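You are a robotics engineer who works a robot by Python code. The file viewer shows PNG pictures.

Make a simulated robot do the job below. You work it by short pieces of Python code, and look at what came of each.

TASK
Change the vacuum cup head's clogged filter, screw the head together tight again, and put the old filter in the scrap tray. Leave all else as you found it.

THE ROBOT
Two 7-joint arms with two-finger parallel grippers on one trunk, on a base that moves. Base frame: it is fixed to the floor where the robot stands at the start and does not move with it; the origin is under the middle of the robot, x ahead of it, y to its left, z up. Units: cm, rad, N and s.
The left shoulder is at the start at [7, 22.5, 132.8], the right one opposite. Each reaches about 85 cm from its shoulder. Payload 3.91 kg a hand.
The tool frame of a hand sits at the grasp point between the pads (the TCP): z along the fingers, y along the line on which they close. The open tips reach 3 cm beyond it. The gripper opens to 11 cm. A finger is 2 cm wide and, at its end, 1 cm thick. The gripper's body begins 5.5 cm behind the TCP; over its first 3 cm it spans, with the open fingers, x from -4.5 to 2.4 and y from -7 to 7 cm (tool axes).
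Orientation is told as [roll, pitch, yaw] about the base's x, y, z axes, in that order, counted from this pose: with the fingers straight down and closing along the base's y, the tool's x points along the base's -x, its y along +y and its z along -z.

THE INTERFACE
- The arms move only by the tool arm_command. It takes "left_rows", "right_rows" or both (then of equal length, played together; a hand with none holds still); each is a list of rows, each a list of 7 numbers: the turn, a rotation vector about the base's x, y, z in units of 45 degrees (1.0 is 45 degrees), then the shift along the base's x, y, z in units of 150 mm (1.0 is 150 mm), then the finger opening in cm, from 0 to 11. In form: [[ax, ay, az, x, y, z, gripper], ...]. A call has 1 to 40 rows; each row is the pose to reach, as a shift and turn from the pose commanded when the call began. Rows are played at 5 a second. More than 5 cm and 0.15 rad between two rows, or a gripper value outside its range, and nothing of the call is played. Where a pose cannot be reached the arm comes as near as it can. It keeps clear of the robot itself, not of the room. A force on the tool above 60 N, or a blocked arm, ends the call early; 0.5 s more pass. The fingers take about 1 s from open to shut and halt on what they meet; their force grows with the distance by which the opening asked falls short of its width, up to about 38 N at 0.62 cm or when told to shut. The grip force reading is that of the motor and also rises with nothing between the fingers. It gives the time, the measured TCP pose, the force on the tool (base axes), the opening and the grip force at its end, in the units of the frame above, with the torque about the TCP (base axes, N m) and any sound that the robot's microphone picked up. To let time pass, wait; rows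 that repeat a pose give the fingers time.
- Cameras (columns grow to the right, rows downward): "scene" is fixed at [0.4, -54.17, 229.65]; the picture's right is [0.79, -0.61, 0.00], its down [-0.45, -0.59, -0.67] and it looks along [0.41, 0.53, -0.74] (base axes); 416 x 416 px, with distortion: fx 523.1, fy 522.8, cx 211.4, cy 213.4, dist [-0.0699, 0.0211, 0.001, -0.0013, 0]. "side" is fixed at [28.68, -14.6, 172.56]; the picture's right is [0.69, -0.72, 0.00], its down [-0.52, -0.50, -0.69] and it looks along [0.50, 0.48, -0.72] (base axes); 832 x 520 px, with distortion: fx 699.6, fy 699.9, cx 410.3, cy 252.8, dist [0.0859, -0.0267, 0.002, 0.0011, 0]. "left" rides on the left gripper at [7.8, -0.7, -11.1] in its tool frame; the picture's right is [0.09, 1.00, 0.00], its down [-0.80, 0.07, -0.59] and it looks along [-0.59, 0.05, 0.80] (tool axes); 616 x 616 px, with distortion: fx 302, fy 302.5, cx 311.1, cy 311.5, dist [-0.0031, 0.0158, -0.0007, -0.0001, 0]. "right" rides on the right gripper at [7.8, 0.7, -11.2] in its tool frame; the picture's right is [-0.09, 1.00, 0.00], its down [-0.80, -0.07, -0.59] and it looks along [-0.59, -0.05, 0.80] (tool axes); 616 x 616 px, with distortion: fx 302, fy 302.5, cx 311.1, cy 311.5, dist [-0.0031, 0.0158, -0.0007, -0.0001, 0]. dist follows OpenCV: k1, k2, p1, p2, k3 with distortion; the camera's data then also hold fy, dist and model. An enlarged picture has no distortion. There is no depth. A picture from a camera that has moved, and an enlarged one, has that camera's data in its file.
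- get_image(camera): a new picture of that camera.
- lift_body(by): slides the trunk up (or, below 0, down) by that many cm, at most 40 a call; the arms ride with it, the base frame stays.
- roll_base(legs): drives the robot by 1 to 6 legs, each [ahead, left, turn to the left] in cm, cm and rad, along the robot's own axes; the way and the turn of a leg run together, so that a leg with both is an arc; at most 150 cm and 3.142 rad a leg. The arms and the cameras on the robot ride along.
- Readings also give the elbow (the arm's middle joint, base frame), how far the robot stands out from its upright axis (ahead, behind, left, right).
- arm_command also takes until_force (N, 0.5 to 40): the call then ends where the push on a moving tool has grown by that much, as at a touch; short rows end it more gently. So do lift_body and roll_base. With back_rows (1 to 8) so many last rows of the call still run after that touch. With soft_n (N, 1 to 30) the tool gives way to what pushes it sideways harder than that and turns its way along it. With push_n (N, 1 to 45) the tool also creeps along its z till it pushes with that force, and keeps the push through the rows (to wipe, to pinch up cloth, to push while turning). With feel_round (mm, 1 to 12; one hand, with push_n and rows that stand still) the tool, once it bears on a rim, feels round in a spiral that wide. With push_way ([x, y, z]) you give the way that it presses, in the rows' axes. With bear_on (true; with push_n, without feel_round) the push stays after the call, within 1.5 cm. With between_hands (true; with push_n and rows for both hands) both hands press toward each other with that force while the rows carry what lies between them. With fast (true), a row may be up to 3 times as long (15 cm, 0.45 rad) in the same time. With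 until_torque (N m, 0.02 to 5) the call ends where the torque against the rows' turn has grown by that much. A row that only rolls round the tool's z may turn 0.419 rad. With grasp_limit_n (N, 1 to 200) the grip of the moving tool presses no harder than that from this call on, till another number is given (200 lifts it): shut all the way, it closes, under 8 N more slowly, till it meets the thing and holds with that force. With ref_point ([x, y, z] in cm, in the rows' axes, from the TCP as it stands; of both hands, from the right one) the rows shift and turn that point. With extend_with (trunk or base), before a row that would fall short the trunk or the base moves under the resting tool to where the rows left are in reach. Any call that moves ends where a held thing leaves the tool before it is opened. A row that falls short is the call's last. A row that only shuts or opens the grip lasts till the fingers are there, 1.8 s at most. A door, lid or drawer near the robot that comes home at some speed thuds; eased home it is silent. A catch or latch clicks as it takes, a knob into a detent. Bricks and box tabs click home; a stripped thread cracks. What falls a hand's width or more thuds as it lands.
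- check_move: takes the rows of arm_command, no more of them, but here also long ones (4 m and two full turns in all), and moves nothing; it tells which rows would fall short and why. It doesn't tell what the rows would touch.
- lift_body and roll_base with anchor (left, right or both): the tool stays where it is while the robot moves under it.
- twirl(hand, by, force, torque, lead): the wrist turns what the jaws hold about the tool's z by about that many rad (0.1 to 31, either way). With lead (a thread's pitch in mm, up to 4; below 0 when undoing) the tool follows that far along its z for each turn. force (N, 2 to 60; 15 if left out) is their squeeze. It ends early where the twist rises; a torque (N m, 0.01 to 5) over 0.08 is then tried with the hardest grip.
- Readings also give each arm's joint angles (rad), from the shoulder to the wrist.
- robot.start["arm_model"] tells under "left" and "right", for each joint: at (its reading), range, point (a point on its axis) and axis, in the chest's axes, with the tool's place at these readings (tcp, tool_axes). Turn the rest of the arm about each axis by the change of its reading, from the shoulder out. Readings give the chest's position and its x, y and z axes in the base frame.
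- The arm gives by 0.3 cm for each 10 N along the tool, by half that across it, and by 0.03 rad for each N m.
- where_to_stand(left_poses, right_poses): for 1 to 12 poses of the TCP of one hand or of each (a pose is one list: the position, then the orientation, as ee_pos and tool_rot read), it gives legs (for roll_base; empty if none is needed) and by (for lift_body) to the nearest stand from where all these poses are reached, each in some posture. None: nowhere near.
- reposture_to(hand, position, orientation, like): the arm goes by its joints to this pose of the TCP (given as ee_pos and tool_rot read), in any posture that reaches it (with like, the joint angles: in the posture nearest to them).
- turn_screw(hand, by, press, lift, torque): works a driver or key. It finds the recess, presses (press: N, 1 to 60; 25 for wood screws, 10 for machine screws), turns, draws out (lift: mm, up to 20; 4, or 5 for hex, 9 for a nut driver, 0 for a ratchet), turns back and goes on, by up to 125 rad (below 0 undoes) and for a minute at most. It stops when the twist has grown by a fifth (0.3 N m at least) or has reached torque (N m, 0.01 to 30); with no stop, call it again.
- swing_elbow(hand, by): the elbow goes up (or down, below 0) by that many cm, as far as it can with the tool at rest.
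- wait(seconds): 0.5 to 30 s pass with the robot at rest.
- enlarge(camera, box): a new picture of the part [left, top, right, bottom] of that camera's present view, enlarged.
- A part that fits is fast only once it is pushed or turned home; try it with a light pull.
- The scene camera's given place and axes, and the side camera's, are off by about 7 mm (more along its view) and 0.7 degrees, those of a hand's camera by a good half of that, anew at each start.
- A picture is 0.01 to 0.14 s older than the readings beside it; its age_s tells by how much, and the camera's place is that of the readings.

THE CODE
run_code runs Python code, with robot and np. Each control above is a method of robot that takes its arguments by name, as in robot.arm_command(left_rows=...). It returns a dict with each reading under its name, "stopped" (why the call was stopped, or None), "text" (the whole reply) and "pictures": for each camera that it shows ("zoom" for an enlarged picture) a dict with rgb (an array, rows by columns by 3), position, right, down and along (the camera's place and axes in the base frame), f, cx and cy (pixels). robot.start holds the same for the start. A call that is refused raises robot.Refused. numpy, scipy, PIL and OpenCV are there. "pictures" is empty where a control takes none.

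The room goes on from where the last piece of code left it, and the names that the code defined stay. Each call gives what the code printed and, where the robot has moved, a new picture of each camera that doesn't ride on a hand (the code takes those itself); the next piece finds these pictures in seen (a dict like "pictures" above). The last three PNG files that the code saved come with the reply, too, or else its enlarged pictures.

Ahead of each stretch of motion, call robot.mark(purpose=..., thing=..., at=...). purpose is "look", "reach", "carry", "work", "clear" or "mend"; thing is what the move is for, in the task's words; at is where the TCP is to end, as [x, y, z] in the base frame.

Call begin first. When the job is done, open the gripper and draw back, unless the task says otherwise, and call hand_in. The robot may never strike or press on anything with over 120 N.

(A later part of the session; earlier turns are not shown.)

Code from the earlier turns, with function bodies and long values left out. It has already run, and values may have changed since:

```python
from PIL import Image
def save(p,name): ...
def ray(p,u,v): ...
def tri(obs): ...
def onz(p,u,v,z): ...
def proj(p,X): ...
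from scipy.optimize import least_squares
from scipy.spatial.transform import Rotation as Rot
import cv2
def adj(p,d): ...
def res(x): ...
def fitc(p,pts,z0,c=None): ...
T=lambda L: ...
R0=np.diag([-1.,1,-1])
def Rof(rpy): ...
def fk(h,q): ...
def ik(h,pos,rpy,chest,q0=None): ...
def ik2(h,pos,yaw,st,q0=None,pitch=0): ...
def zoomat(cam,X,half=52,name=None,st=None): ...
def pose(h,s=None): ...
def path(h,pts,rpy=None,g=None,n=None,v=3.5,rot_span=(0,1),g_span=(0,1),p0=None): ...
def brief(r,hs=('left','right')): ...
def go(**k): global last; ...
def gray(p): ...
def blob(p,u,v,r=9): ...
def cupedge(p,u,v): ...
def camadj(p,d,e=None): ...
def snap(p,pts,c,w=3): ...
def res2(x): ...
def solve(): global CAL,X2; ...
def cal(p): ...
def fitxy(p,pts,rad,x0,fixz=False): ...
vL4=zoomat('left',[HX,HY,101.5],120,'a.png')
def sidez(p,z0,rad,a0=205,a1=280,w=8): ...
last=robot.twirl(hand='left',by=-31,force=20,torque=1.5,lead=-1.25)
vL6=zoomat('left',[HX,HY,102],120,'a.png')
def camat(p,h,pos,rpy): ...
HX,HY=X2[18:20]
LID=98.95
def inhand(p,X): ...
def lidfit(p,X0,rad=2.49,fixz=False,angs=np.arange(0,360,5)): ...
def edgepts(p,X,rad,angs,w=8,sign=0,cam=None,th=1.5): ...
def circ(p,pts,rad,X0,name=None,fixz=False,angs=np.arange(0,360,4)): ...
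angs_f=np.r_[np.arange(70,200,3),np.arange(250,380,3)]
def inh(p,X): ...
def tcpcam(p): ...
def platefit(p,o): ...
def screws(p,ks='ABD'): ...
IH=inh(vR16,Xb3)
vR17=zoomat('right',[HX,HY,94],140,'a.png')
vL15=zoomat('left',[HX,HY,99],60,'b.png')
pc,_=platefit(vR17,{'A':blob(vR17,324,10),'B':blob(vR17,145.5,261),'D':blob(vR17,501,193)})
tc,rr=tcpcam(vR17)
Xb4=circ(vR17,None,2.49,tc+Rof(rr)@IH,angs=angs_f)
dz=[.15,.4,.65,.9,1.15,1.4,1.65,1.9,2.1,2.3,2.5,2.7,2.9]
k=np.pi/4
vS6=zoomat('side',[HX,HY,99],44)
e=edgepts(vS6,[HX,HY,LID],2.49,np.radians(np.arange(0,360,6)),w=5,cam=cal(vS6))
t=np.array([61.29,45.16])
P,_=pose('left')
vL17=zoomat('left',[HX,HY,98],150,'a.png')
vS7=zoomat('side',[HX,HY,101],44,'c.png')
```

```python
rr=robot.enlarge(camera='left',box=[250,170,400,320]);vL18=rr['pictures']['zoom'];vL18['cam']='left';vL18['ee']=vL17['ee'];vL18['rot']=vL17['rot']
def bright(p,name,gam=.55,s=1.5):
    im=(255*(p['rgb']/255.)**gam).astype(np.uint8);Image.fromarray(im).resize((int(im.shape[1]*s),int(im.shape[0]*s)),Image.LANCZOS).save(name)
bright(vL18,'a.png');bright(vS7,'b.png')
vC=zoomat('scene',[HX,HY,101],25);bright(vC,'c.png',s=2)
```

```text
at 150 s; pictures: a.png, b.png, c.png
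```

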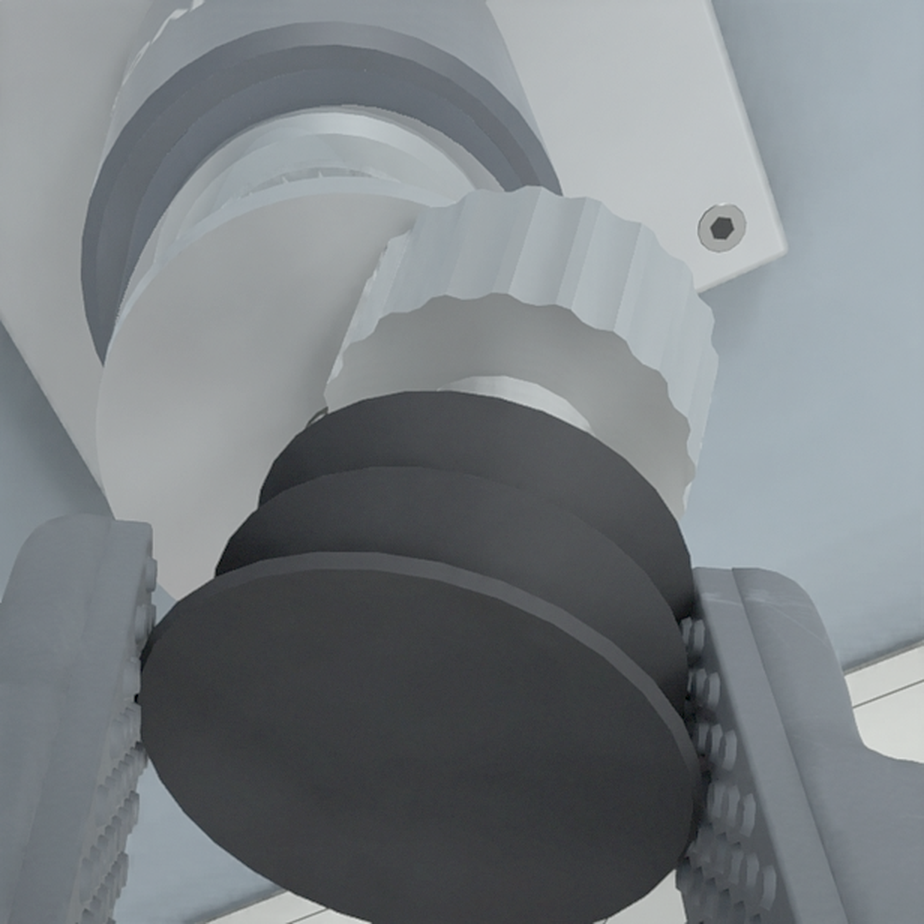

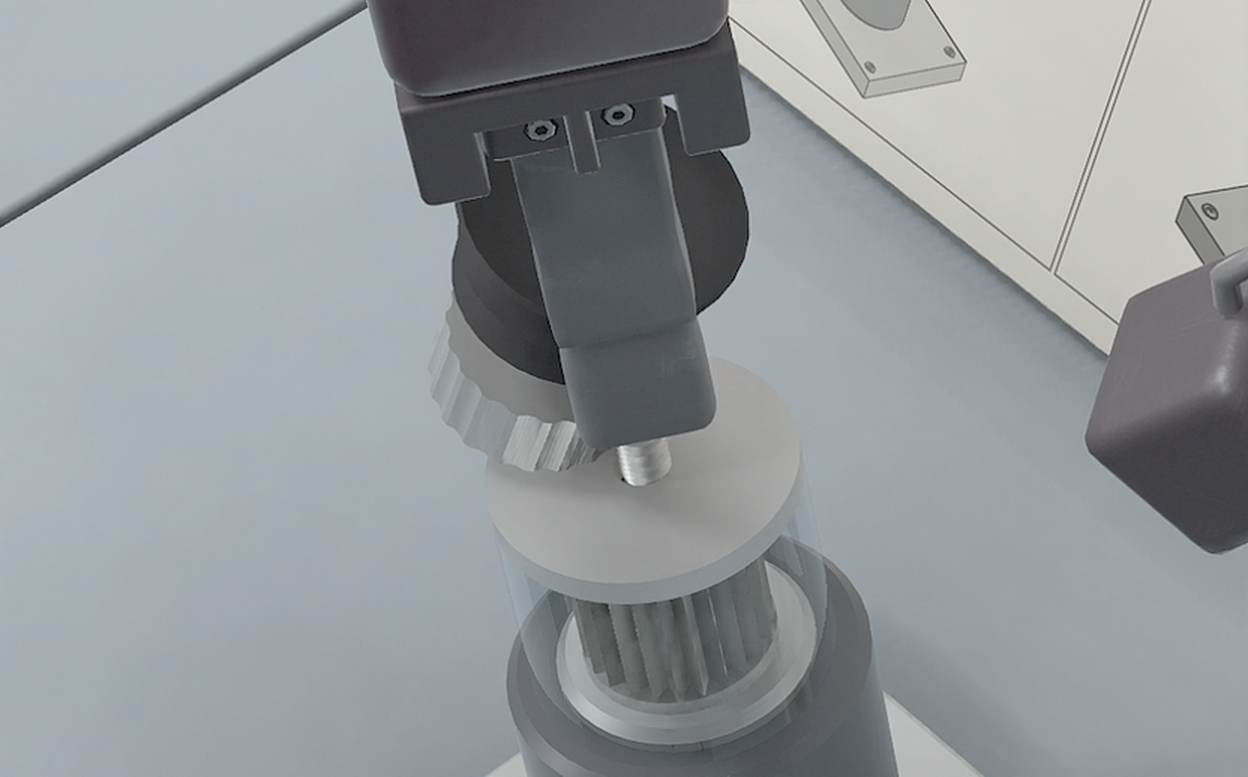

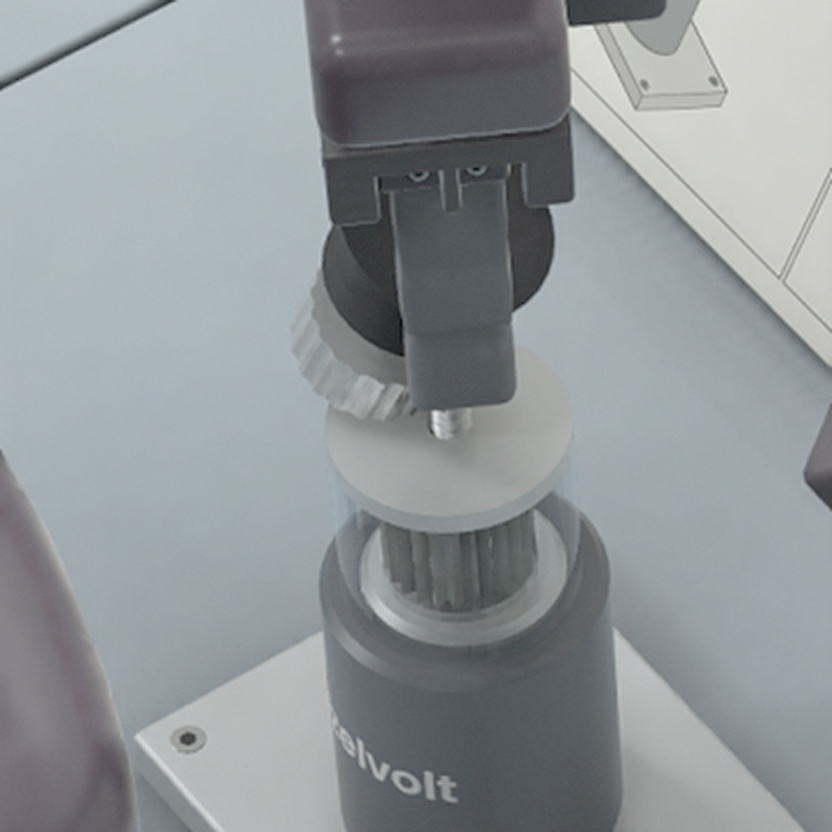

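```python
PROF={'nb':(0,1.68),'nt':(1.5,1.68),'b2':(2.96,1.88),'b1':(4.03,1.92),'rim':(5.21,2.25)}
def cupfit(obs,x0):
    def f(x):
        a=np.array([x[3],x[4],1.]);a/=np.linalg.norm(a);r=[]
        for p,dct in obs:
            q=cal(p)
            for k,pts in dct.items():
                h,rad=PROF[k];c=x[:3]+h*a
                e1=np.cross(a,[0,1,0]);e1/=np.linalg.norm(e1);e2=np.cross(a,e1);t=np.linspace(0,2*np.pi,1441)
                uv=proj(q,c+rad*(np.cos(t)[:,None]*e1+np.sin(t)[:,None]*e2)).astype(np.float32);sc=((c-q['position'])@q['along'])/q['f']
                for pt in pts:r.append(cv2.pointPolygonTest(uv.reshape(-1,1,2),(float(pt[0]),float(pt[1])),True)*sc)
        return r
    s=least_squares(f,x0,diff_step=None,jac=lambda x:np.stack([(np.array(f(x+d))-np.array(f(x-d)))/.01 for d in np.eye(5)*.005],1))
    a=np.array([s.x[3],s.x[4],1.]);a/=np.linalg.norm(a)
    print('nut bottom',s.x[:3],'axis',a,'tilt',np.degrees(np.arccos(a[2])).round(1),'rms',np.std(s.fun).round(3))
    p=obs[0][0];b=inh(p,s.x[:3]);tp=inh(p,s.x[:3]+5.21*a);print(' in hand: bottom',b,'rim',tp,'axis',(b-tp)/5.21)
    return s.x[:3],a
U=lambda L,s=1.5:[((u+.5)/s-.5,(v+.5)/s-.5) for u,v in L]
cb,ca=cupfit([(vL18,{'rim':U([(140,690),(200,810),(300,895),(650,903),(700,790),(600,655),(450,580),(300,570),(190,610)]),'b1':U([(230,535),(390,466),(560,515),(670,620)]),'b2':U([(275,460),(430,391),(600,443),(685,550)]),'nt':U([(345,350),(440,297),(560,307),(660,375),(692,460)]),'nb':U([(430,208),(540,187),(640,224),(712,320)])}),
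 (vS7,{'rim':U([(748,220),(735,170),(725,290),(470,235),(510,278)]),'b2':U([(453,270),(480,340),(550,383)]),'nb':U([(430,365),(445,420),(500,463),(560,470)])})],[60.5,47,99.6,.3,-.3])
print('at CUP_OFF');_=cupfit([(vL6,{'rim':[(197,410),(215,460),(245,485),(430,487),(472,420),(335,304),(250,330),(420,330)],'b2':[(330,251),(270,266),(390,266),(423,300)],'nt':[(330,224),(280,240),(380,240)],'nb':[(330,192),(285,206),(378,206)]})],[61.3,45.1,99.8,0,0])
```

```text
nut bottom [60.788 47.39  99.537] axis [ 0.171 -0.373  0.912] tilt 24.2 rms 0.075
 in hand: bottom [1.578 0.931 6.166] rim [-0.162 -0.125  1.371] axis [0.334 0.203 0.92 ]
at CUP_OFF
nut bottom [61.265 45.143 99.618] axis [ 0.022 -0.012  1.   ] tilt 1.4 rms 0.034
 in hand: bottom [-0.175 -0.067  4.132] rim [-0.266 -0.087 -1.077] axis [0.017 0.004 1.   ]
at 150 s; pictures: none, as the robot has not moved
```

```python
robot.mark(purpose='mend',thing='vacuum cup: lift it clear of the stud',at=[60.8,47.2,108.6])
go(left_rows=[[0,0,0,x/15,y/15,z/15,0] for x,y,z in[(0,.3,.4),(0,.7,1.0),(-.1,1.1,1.8),(-.3,1.5,2.7),(-.4,1.8,3.5),(-.5,2,4)]])
rr=robot.enlarge(camera='left',box=[235,175,395,335]);vL19=rr['pictures']['zoom'];vL19['cam']='left';vL19['ee']=np.array(last['left_ee_pos']);vL19['rot']=np.array(last['left_tool_rot'])
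vS8=zoomat('side',[HX,HY+1,103],44)
bright(vL19,'a.png');bright(vS8,'b.png')
```

```text
t 152.4 stopped: None
left [60.75, 47.0, 108.59] [0.002, 0.002, -0.529] [-0.6, -0.5, -1.3] [0.03, -0.02, 0.01] 4.36 18.1 [-0.632, 2.367, 1.025, 2.375, -1.22, 0.55, 2.559]
  > left joints allow a turn about the tool's z of: [5.585, -0.349]
at 152 s; pictures: scene, side, a.png, b.png
```

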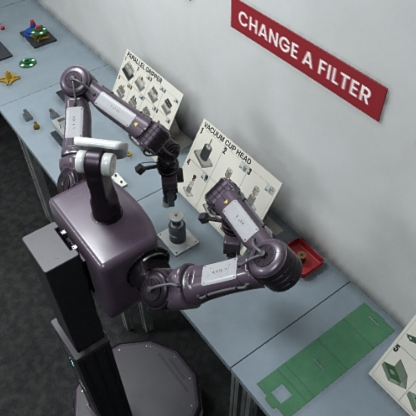

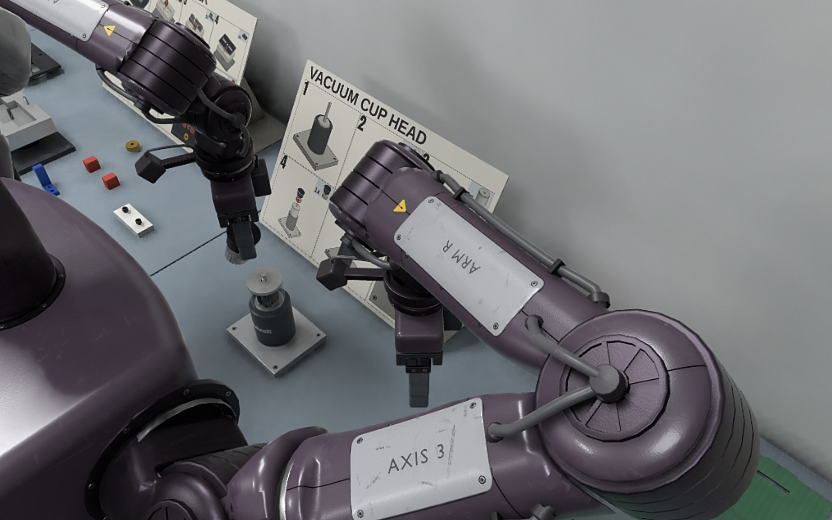

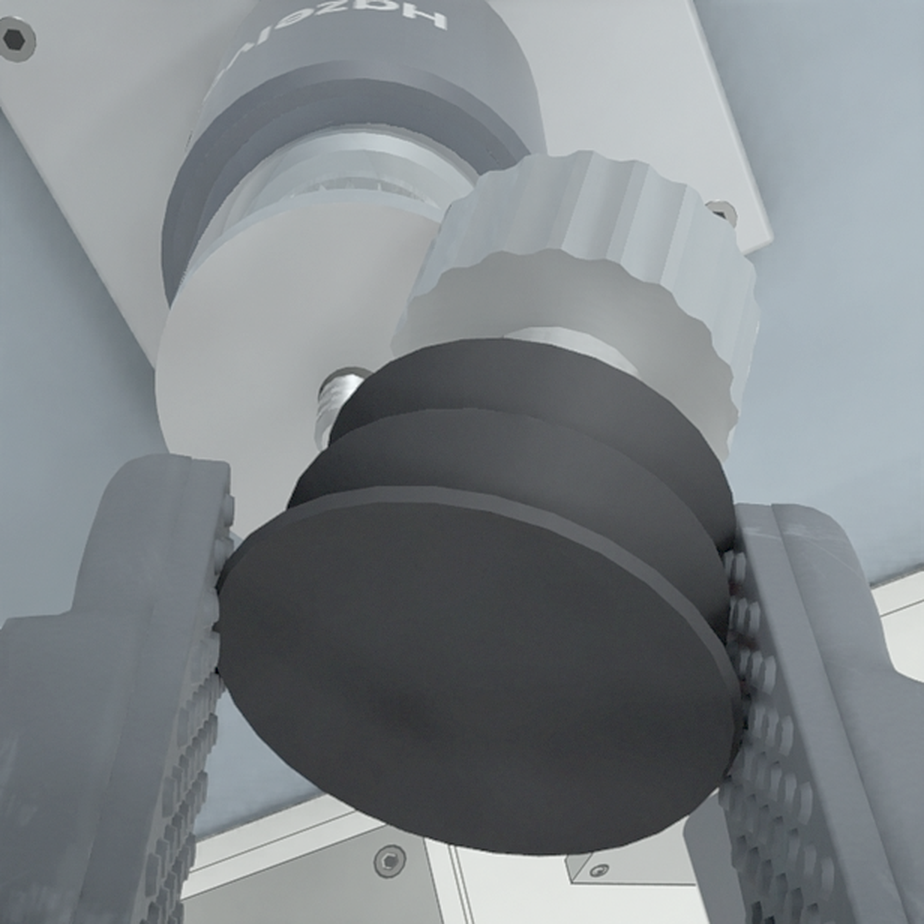

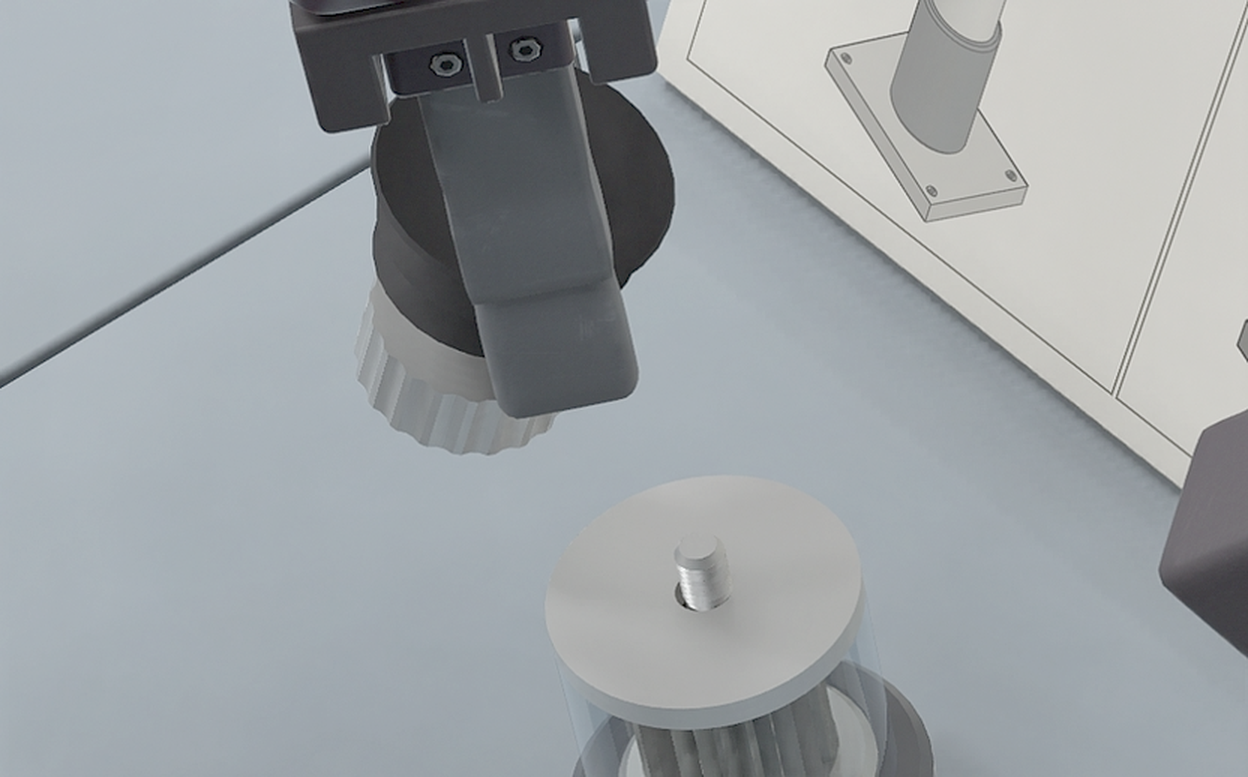

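```python
cb,ca=cupfit([(vL19,{'rim':U([(217,620),(250,720),(380,818),(530,855),(660,835),(741,720),(690,615),(560,532),(400,502),(270,535)]),'b1':U([(310,465),(460,409),(620,458),(718,560)]),'b2':U([(350,395),(490,338),(650,388),(728,490)]),'nt':U([(410,299),(500,251),(610,260),(705,350),(735,410)]),'nb':U([(480,172),(590,151),(685,183),(755,270)])}),
 (vS8,{'rim':U([(674,190),(655,130),(600,82),(655,250),(376,160),(400,222),(450,268)]),'b2':U([(373,240),(400,315),(470,355)]),'nb':U([(356,350),(372,402),(425,446),(490,454),(550,430)])})],[59.9,48.6,102.5,.2,-.35])
P,R=pose('left');rv=np.cross(ca,[0,0,1]);rv=rv/np.linalg.norm(rv)*np.arccos(ca[2])
Q=Rot.from_rotvec(rv).as_matrix();bh=inh(vL19,cb)
for dy in (0,-.4,-.8):
  for spot in ([58,59.5],[55,60]):
    Rn=Rot.from_euler('z',dy).as_matrix()@Q@R;rpy=Rot.from_matrix(Rn@R0.T).as_euler('xyz')
    t=np.array(spot+[86.8])-Rn@bh
    rows=path('left',[[t[0],t[1],108],[t[0],t[1],99],t],rpy,n=16)
    print(dy,spot,rpy,t,'wrist',t-19*Rn[:,2],'cam',t+Rn@[9,0,-11],robot.check_move(left_rows=rows)['text'])
```

```text
nut bottom [ 59.888  48.617 102.645] axis [ 0.174 -0.338  0.925] tilt 22.3 rms 0.042
 in hand: bottom [1.634 0.856 6.031] rim [-0.037 -0.198  1.211] axis [0.321 0.202 0.925]
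0 [58, 59.5] [-0.215 -0.324 -0.493] [57.873 60.083 93.079] wrist [ 54.588  66.463 110.671] cam [ 48.459  67.817 100.395] every row is in reach
0 [55, 60] [-0.215 -0.324 -0.493] [54.873 60.583 93.079] wrist [ 51.588  66.963 110.671] cam [ 45.459  68.317 100.395] left hand would fall short: row 6, 7, 8, 9, 10, 11, 12, 13, 14, 15, 16 (row 6: joint 4, 5 at its end (1 is at the shoulder); short by 1.6 cm and 0.017 rad; another posture of the arm reaches the last pose; with extend_with the robot looks for a place from which the rows are in reach)
-0.4 [58, 59.5] [-0.215 -0.324 -0.893] [58.11  60.086 93.079] wrist [ 57.569  67.242 110.671] cam [ 52.451  70.876 100.395] every row is in reach
-0.4 [55, 60] [-0.215 -0.324 -0.893] [55.11  60.586 93.079] wrist [ 54.569  67.742 110.671] cam [ 49.451  71.376 100.395] left hand would fall short: row 7, 8 (row 7: joint 4, 5 at its end (1 is at the shoulder); short by 1.3 cm and 0.017 rad; another posture of the arm reaches the last pose; with extend_with the robot looks for a place from which the rows are in reach)
-0.8 [58, 59.5] [-0.215 -0.324 -1.293] [58.33  59.997 93.079] wrist [ 60.618  66.799 110.671] cam [ 57.319  72.139 100.395] every row is in reach
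-0.8 [55, 60] [-0.215 -0.324 -1.293] [55.33  60.497 93.079] wrist [ 57.618  67.299 110.671] cam [ 54.319  72.639 100.395] every row is in reach
at 152 s; pictures: scene, side
```

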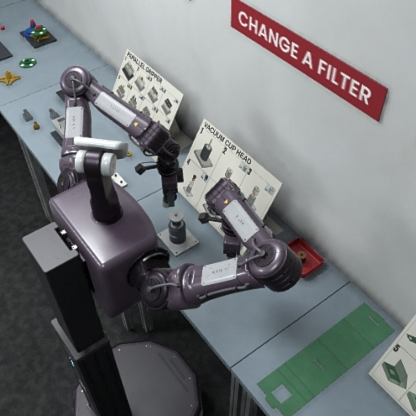

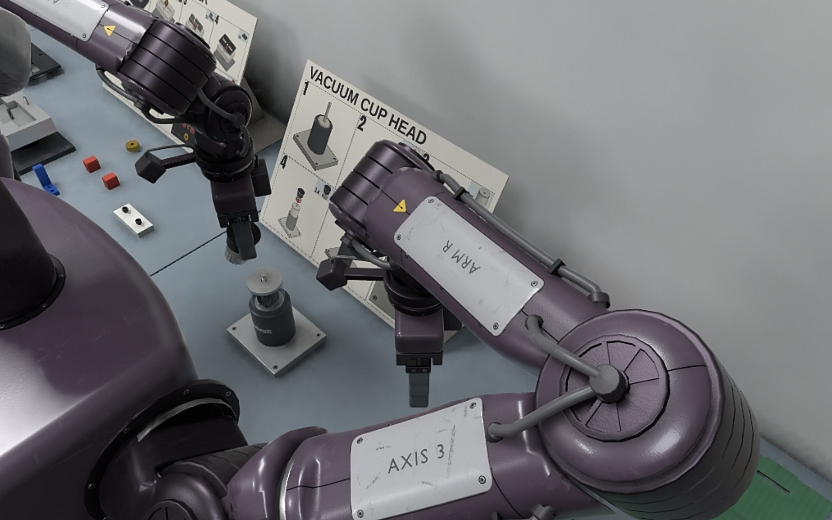

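```python
spot=[59,60];Rn=Rot.from_euler('z',-.6).as_matrix()@Q@R;rpy=Rot.from_matrix(Rn@R0.T).as_euler('xyz');t=np.array(spot+[86.9])-Rn@bh
robot.mark(purpose='mend',thing='vacuum cup: stand it on the table',at=[t[0],t[1],t[2]-1])
rows=path('left',[[t[0],t[1],109],[t[0],t[1],99],t],rpy,n=17,rot_span=(0,.8))
ck=robot.check_move(left_rows=rows)['text'];print(ck);assert 'every row' in ck
go(left_rows=rows)
if last['stopped'] is None:
    go(left_rows=[[0,0,0,0,0,-.15*i/15,0] for i in range(1,13)],until_force=2.5)
def lz(box):
    z=robot.enlarge(camera='left',box=box)['pictures']['zoom'];z['cam']='left';z['ee']=np.array(last['left_ee_pos']);z['rot']=np.array(last['left_tool_rot']);return z
vL20=lz([235,175,395,335]);vS9=zoomat('side',spot+[89],44)
bright(vL20,'a.png');bright(vS9,'b.png')
```

```text
every row is in reach
t 156.8 stopped: None
left [59.38, 60.69, 93.2] [-0.221, -0.319, -1.09] [-0.1, -0.8, -0.9] [0.0, 0.01, -0.01] 4.36 17.3 [0.173, 1.63, -0.419, 2.192, -1.162, 0.251, 1.051]
  > left joints allow a turn about the tool's z of: [4.014, -1.92]
t 159.1 stopped: stopped in row 9 (left hand): the force on the tool changed by as much as was asked; the commanded pose now lies on the row's line, as far along as the tool got
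left [59.34, 60.82, 92.02] [-0.221, -0.32, -1.09] [0.1, 0.3, -0.5] [0.03, -0.03, -0.02] 4.36 17.7 [0.157, 1.613, -0.433, 2.178, -1.152, 0.225, 1.033]
  > left joints allow a turn about the tool's z of: [4.014, -1.92]
  > stopped in row 9 (left hand): the force on the tool changed by as much as was asked; the commanded pose now lies on the row's line, as far along as the tool got
at 159 s; pictures: scene, side, a.png, b.png
```

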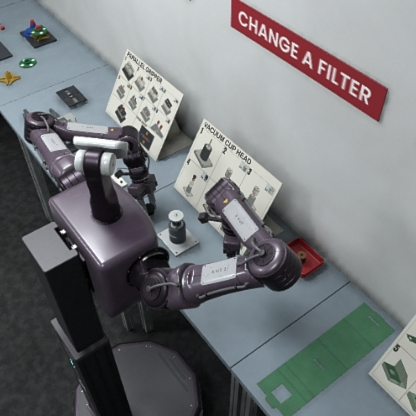

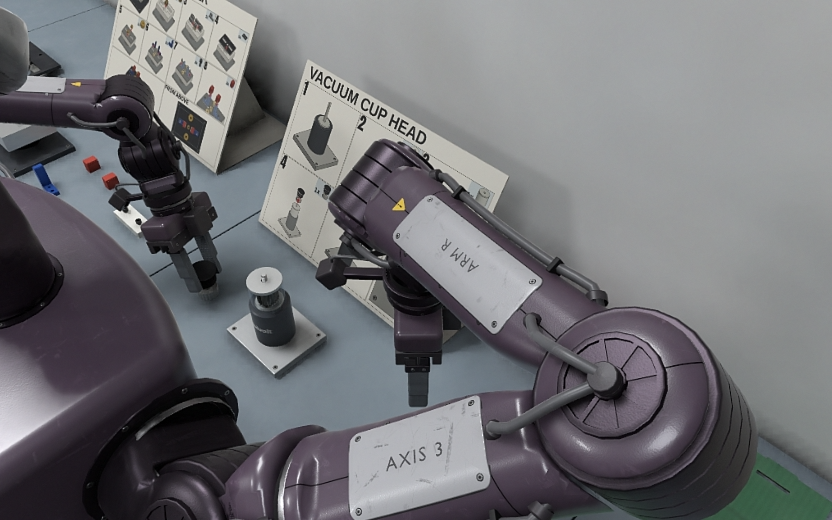

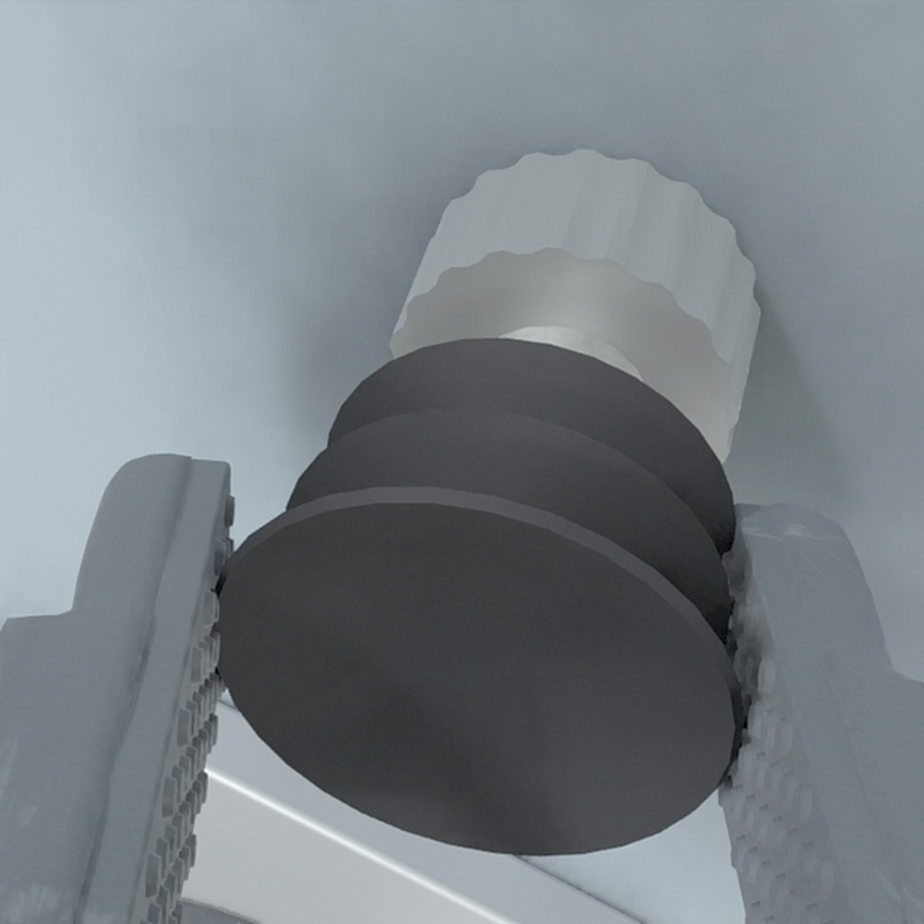

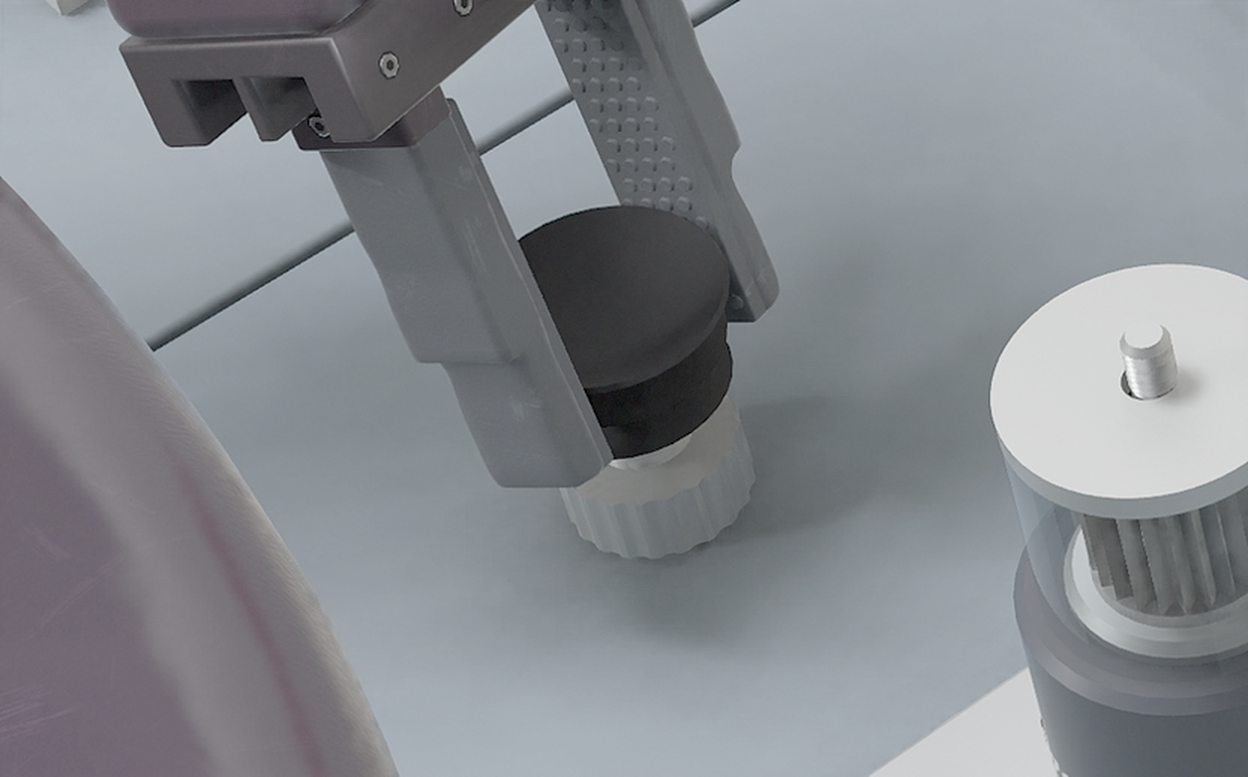

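```python
cb,ca=cupfit([(vL20,{'rim':U([(217,620),(250,720),(380,818),(530,855),(660,835),(739,720),(690,615),(560,532),(400,502),(270,535)]),'b1':U([(310,465),(460,409),(620,458),(718,560)]),'b2':U([(350,393),(490,338),(650,388),(728,490)]),'nt':U([(410,297),(500,250),(610,259),(705,330),(735,410)]),'nb':U([(480,171),(590,149),(685,182),(755,268)])}),
 (vS9,{'rim':U([(522,237),(620,205),(700,228),(728,275),(690,348),(600,387)]),'b2':U([(731,370),(695,430),(625,458)]),'nb':U([(570,520),(600,551),(660,557),(720,532),(754,480)])})],[59,60,85.8,0,0])
assert ca[2]>.995
robot.mark(purpose='mend',thing='vacuum cup: grip it anew, upright',at=[cb[0],cb[1],cb[2]+5.4])
go(left_rows=[[0,0,0,0,0,0,7]])
P=(pose('left')[0]+vL20['ee']+tcpcam(vL20)[0])/3
go(left_rows=path('left',[cb+[0,0,5.4]],[0,0,-1.0],n=7,p0=P))
vL21=lz([225,180,405,360]);vS10=zoomat('side',spot+[89],44)
bright(vL21,'a.png');bright(vS10,'b.png')
```

```text
nut bottom [59.069 60.208 85.843] axis [ 0.001 -0.     1.   ] tilt 0.1 rms 0.046
 in hand: bottom [1.59  0.918 6.059] rim [-0.058 -0.173  1.239] axis [0.316 0.209 0.925]
t 159.8 stopped: None
left [59.32, 60.64, 92.08] [-0.223, -0.321, -1.091] [-0.1, -0.2, -0.3] [-0.01, -0.02, 0.02] 6.98 0.0 [0.157, 1.609, -0.431, 2.178, -1.154, 0.227, 1.033]
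  > left joints allow a turn about the tool's z of: [4.014, -1.92]
t 162.3 stopped: None
left [59.09, 60.13, 91.33] [0.006, -0.005, -1.006] [0.3, 0.4, 0.3] [0.0, 0.01, 0.0] 6.98 0.1 [1.175, 1.381, -1.391, 2.304, -1.456, -0.201, 1.47]
  > left joints allow a turn about the tool's z of: [4.363, -1.396]
at 162 s; pictures: scene, side, a.png, b.png
```

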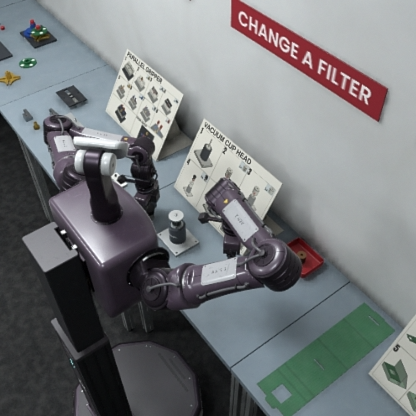

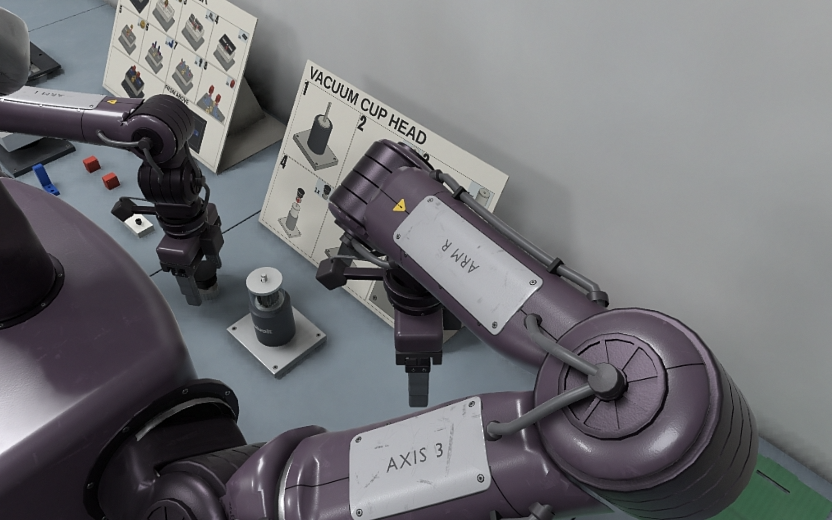

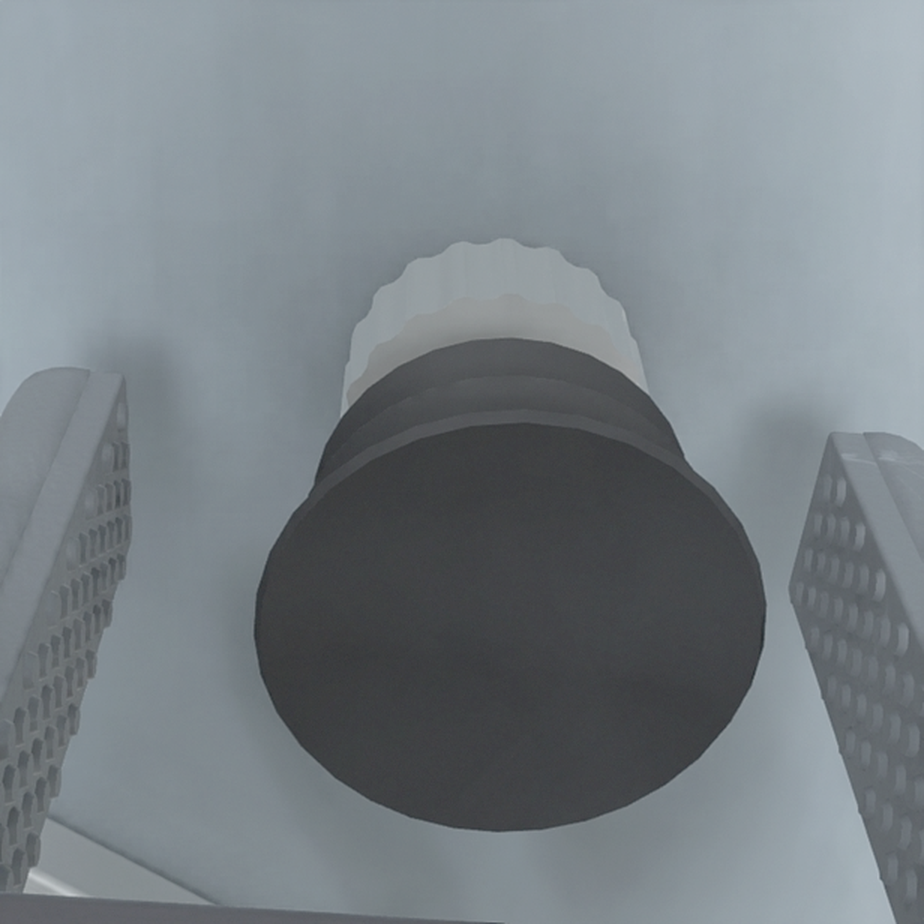

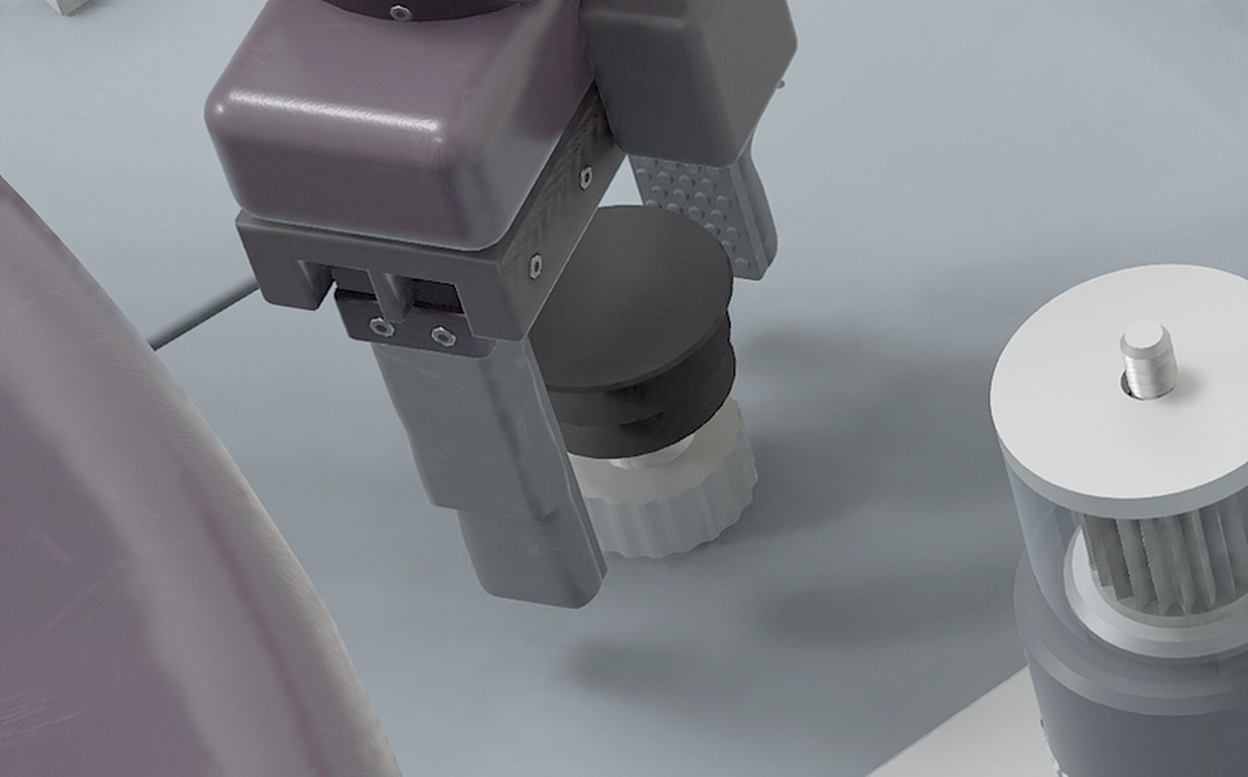

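```python
cb,ca=cupfit([(vL21,{'rim':U([(255,625),(290,728),(380,806),(505,831),(640,796),(730,718),(765,615),(720,510),(620,442),(520,423),(400,447),(300,520)]),'b2':U([(345,415),(420,355),(510,338),(600,362),(665,420)]),'nb':U([(378,290),(420,258),(500,238),(550,249),(620,305)])}),
 (vS10,{'rim':U([(630,205),(700,225),(732,275),(690,351),(600,388)]),'b2':U([(735,370),(695,433),(615,459)]),'nb':U([(620,556),(660,557),(720,536),(758,480)])})],[59,60,85.8,0,0])
Xc=circ(vL21,U([(255,625),(290,728),(380,806),(505,831),(640,796),(730,718),(765,615),(520,423)]),2.25,cb+[0,0,5.2],angs=np.r_[-140:25:3,90:160:3]);print(inh(vL21,Xc))
Xg=circ(vL4,[(187,385),(200,440),(228,472),(410,482),(450,448),(330,291)],2.25,[HX,HY,104.1],angs=np.r_[-150:-125:2,-35:-5:2,60:140:3]);print('first grip',inh(vL4,Xg))
P,_=pose('left')
rows=path('left',[[P[0],P[1],100],[P[0],P[1],109],[61.29,45.16,109],[61.29,45.16,106.3]],[0,0,-.7],n=18)
print(robot.check_move(left_rows=rows)['text'])
```

```text
nut bottom [59.115 60.139 85.877] axis [ 0.01  -0.004  1.   ] tilt 0.6 rms 0.028
 in hand: bottom [0.068 0.106 5.521] rim [0.    0.158 0.311] axis [ 0.013 -0.01   1.   ]
(array([59.239, 60.007, 90.898]), 0.009, 79) in hand [-0.181  0.058  0.433]
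[-0.129  0.159  0.499]
(array([ 61.106,  45.002, 103.876]), 0.009, 54) in hand [ 0.011 -0.245 -1.266]
first grip [-0.092 -0.125 -1.36 ]
every row is in reach
at 162 s; pictures: scene, side
```

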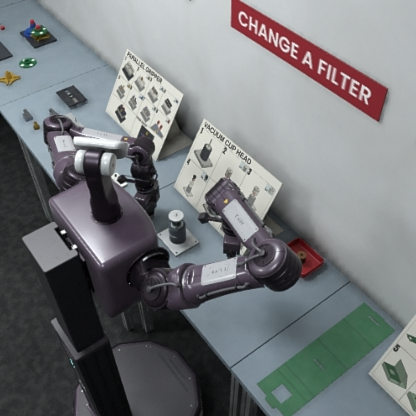

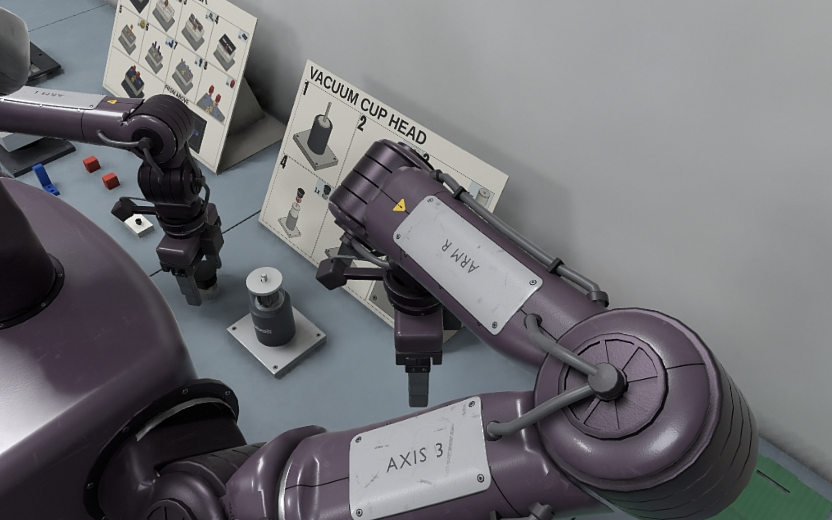

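```python
go(left_rows=[[0,0,0,.24/15,.12/15,0,5.6],[0,0,0,.24/15,.12/15,0,0],[0,0,0,.24/15,.12/15,0,0],[0,0,0,.24/15,.12/15,0,0]],grasp_limit_n=25)
vL22=lz([225,180,405,360]);vS11=zoomat('side',spot+[89],44)
bright(vL22,'a.png');bright(vS11,'b.png')
```

```text
t 164.1 stopped: None
left [59.37, 60.4, 91.37] [0.003, -0.003, -0.997] [-0.8, -0.7, 0.2] [0.01, 0.01, 0.0] 4.34 22.4 [1.175, 1.377, -1.386, 2.29, -1.459, -0.197, 1.47]
  > left joints allow a turn about the tool's z of: [4.363, -1.396]
at 164 s; pictures: scene, side, a.png, b.png
```

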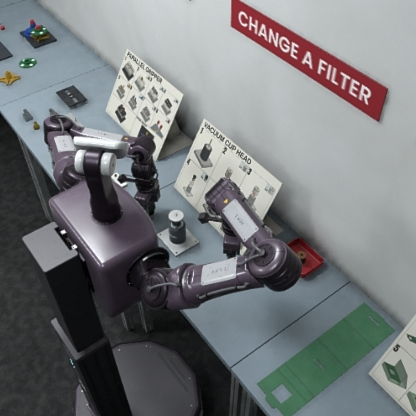

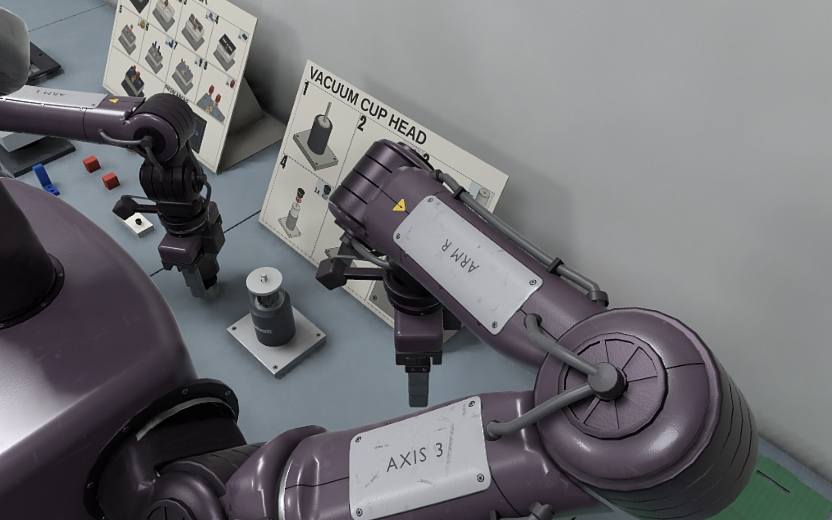

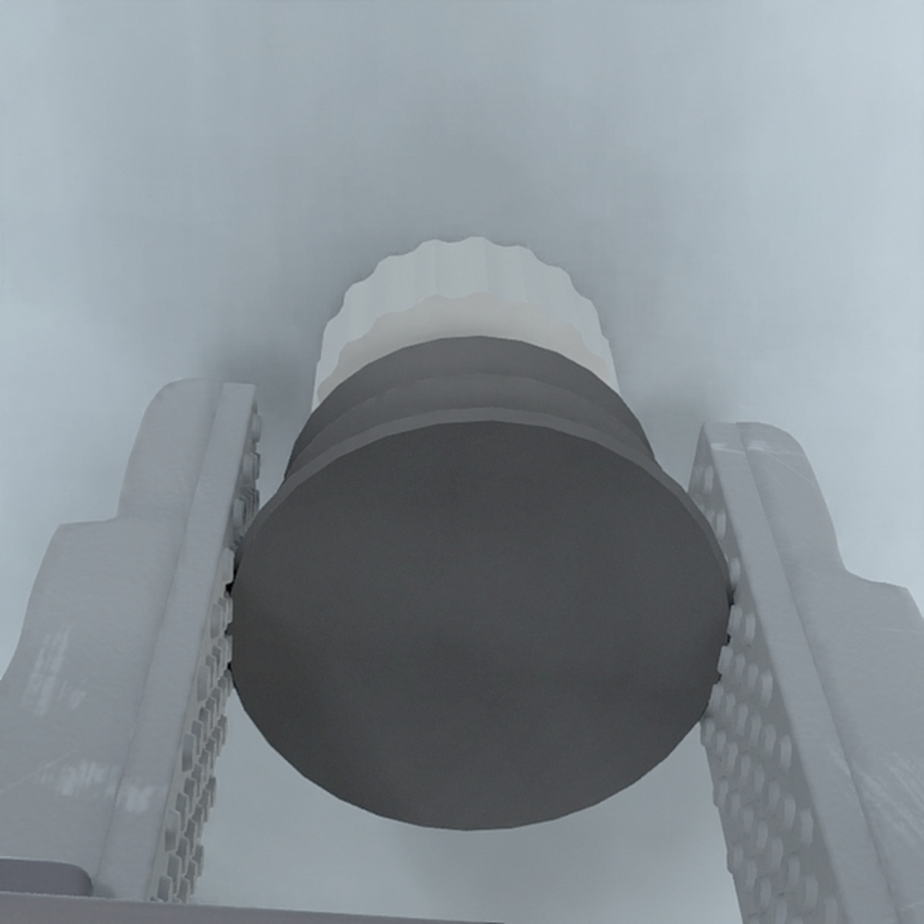

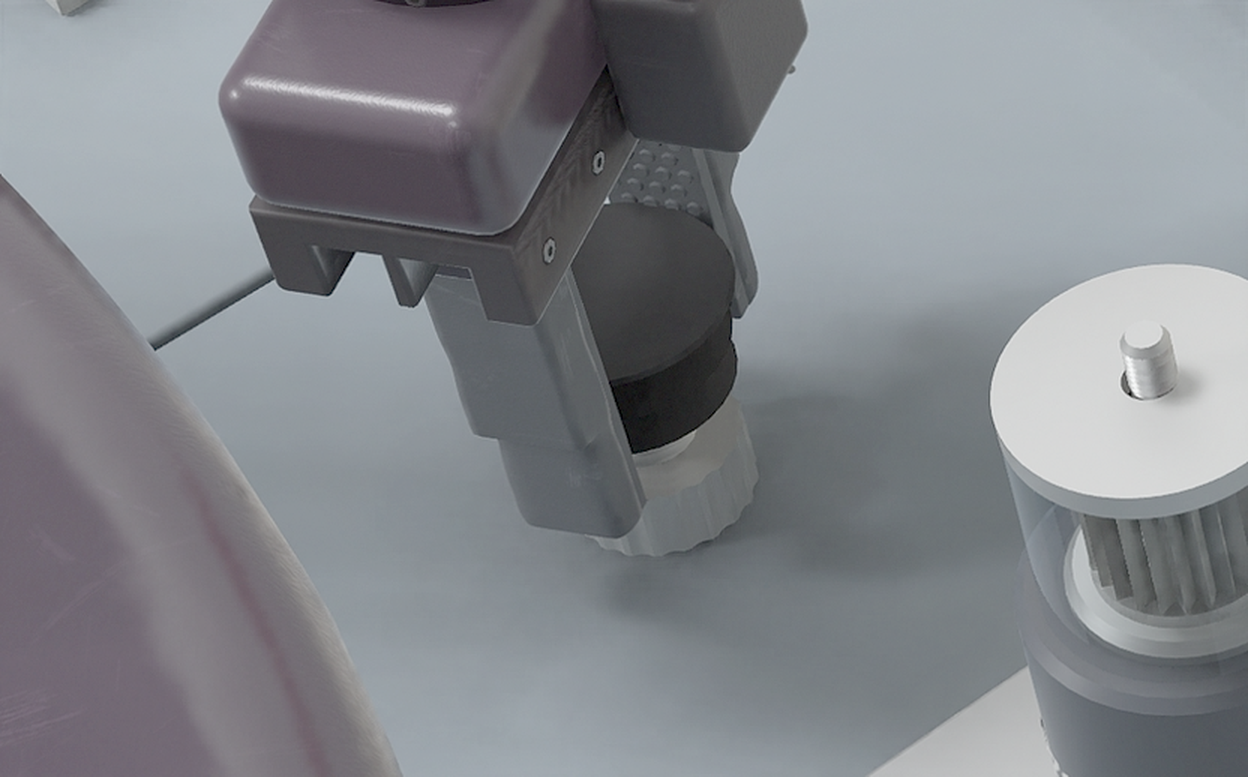

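```python
robot.mark(purpose='carry',thing='vacuum cup onto the stud',at=[61.29,45.16,105.1])
P=(vL22['ee']+tcpcam(vL22)[0])/2
rows=path('left',[[P[0],P[1],99],[P[0]+.5,P[1]-2,109.5],[61.29,45.16,110],[61.29,45.16,106.8]],[0,0,-.6],n=19,p0=P)
ck=robot.check_move(left_rows=rows)['text'];print(ck);assert 'every row' in ck
go(left_rows=rows)
vL23=lz([225,180,405,360]);vL23b=zoomat('left',[HX,HY,97],150,'c.png');vS12=zoomat('side',[HX,HY,101],44)
bright(vL23,'a.png');bright(vS12,'b.png')
```

```text
every row is in reach
t 168.4 stopped: None
left [61.32, 45.04, 106.81] [0.004, 0.0, -0.6] [0.1, 0.6, -0.8] [0.0, 0.01, 0.0] 4.34 22.2 [2.442, 0.691, -2.112, 2.354, -1.161, 0.492, 2.555]
  > left joints allow a turn about the tool's z of: [5.585, -0.349]
at 168 s; pictures: scene, side, c.png, a.png, b.png
```

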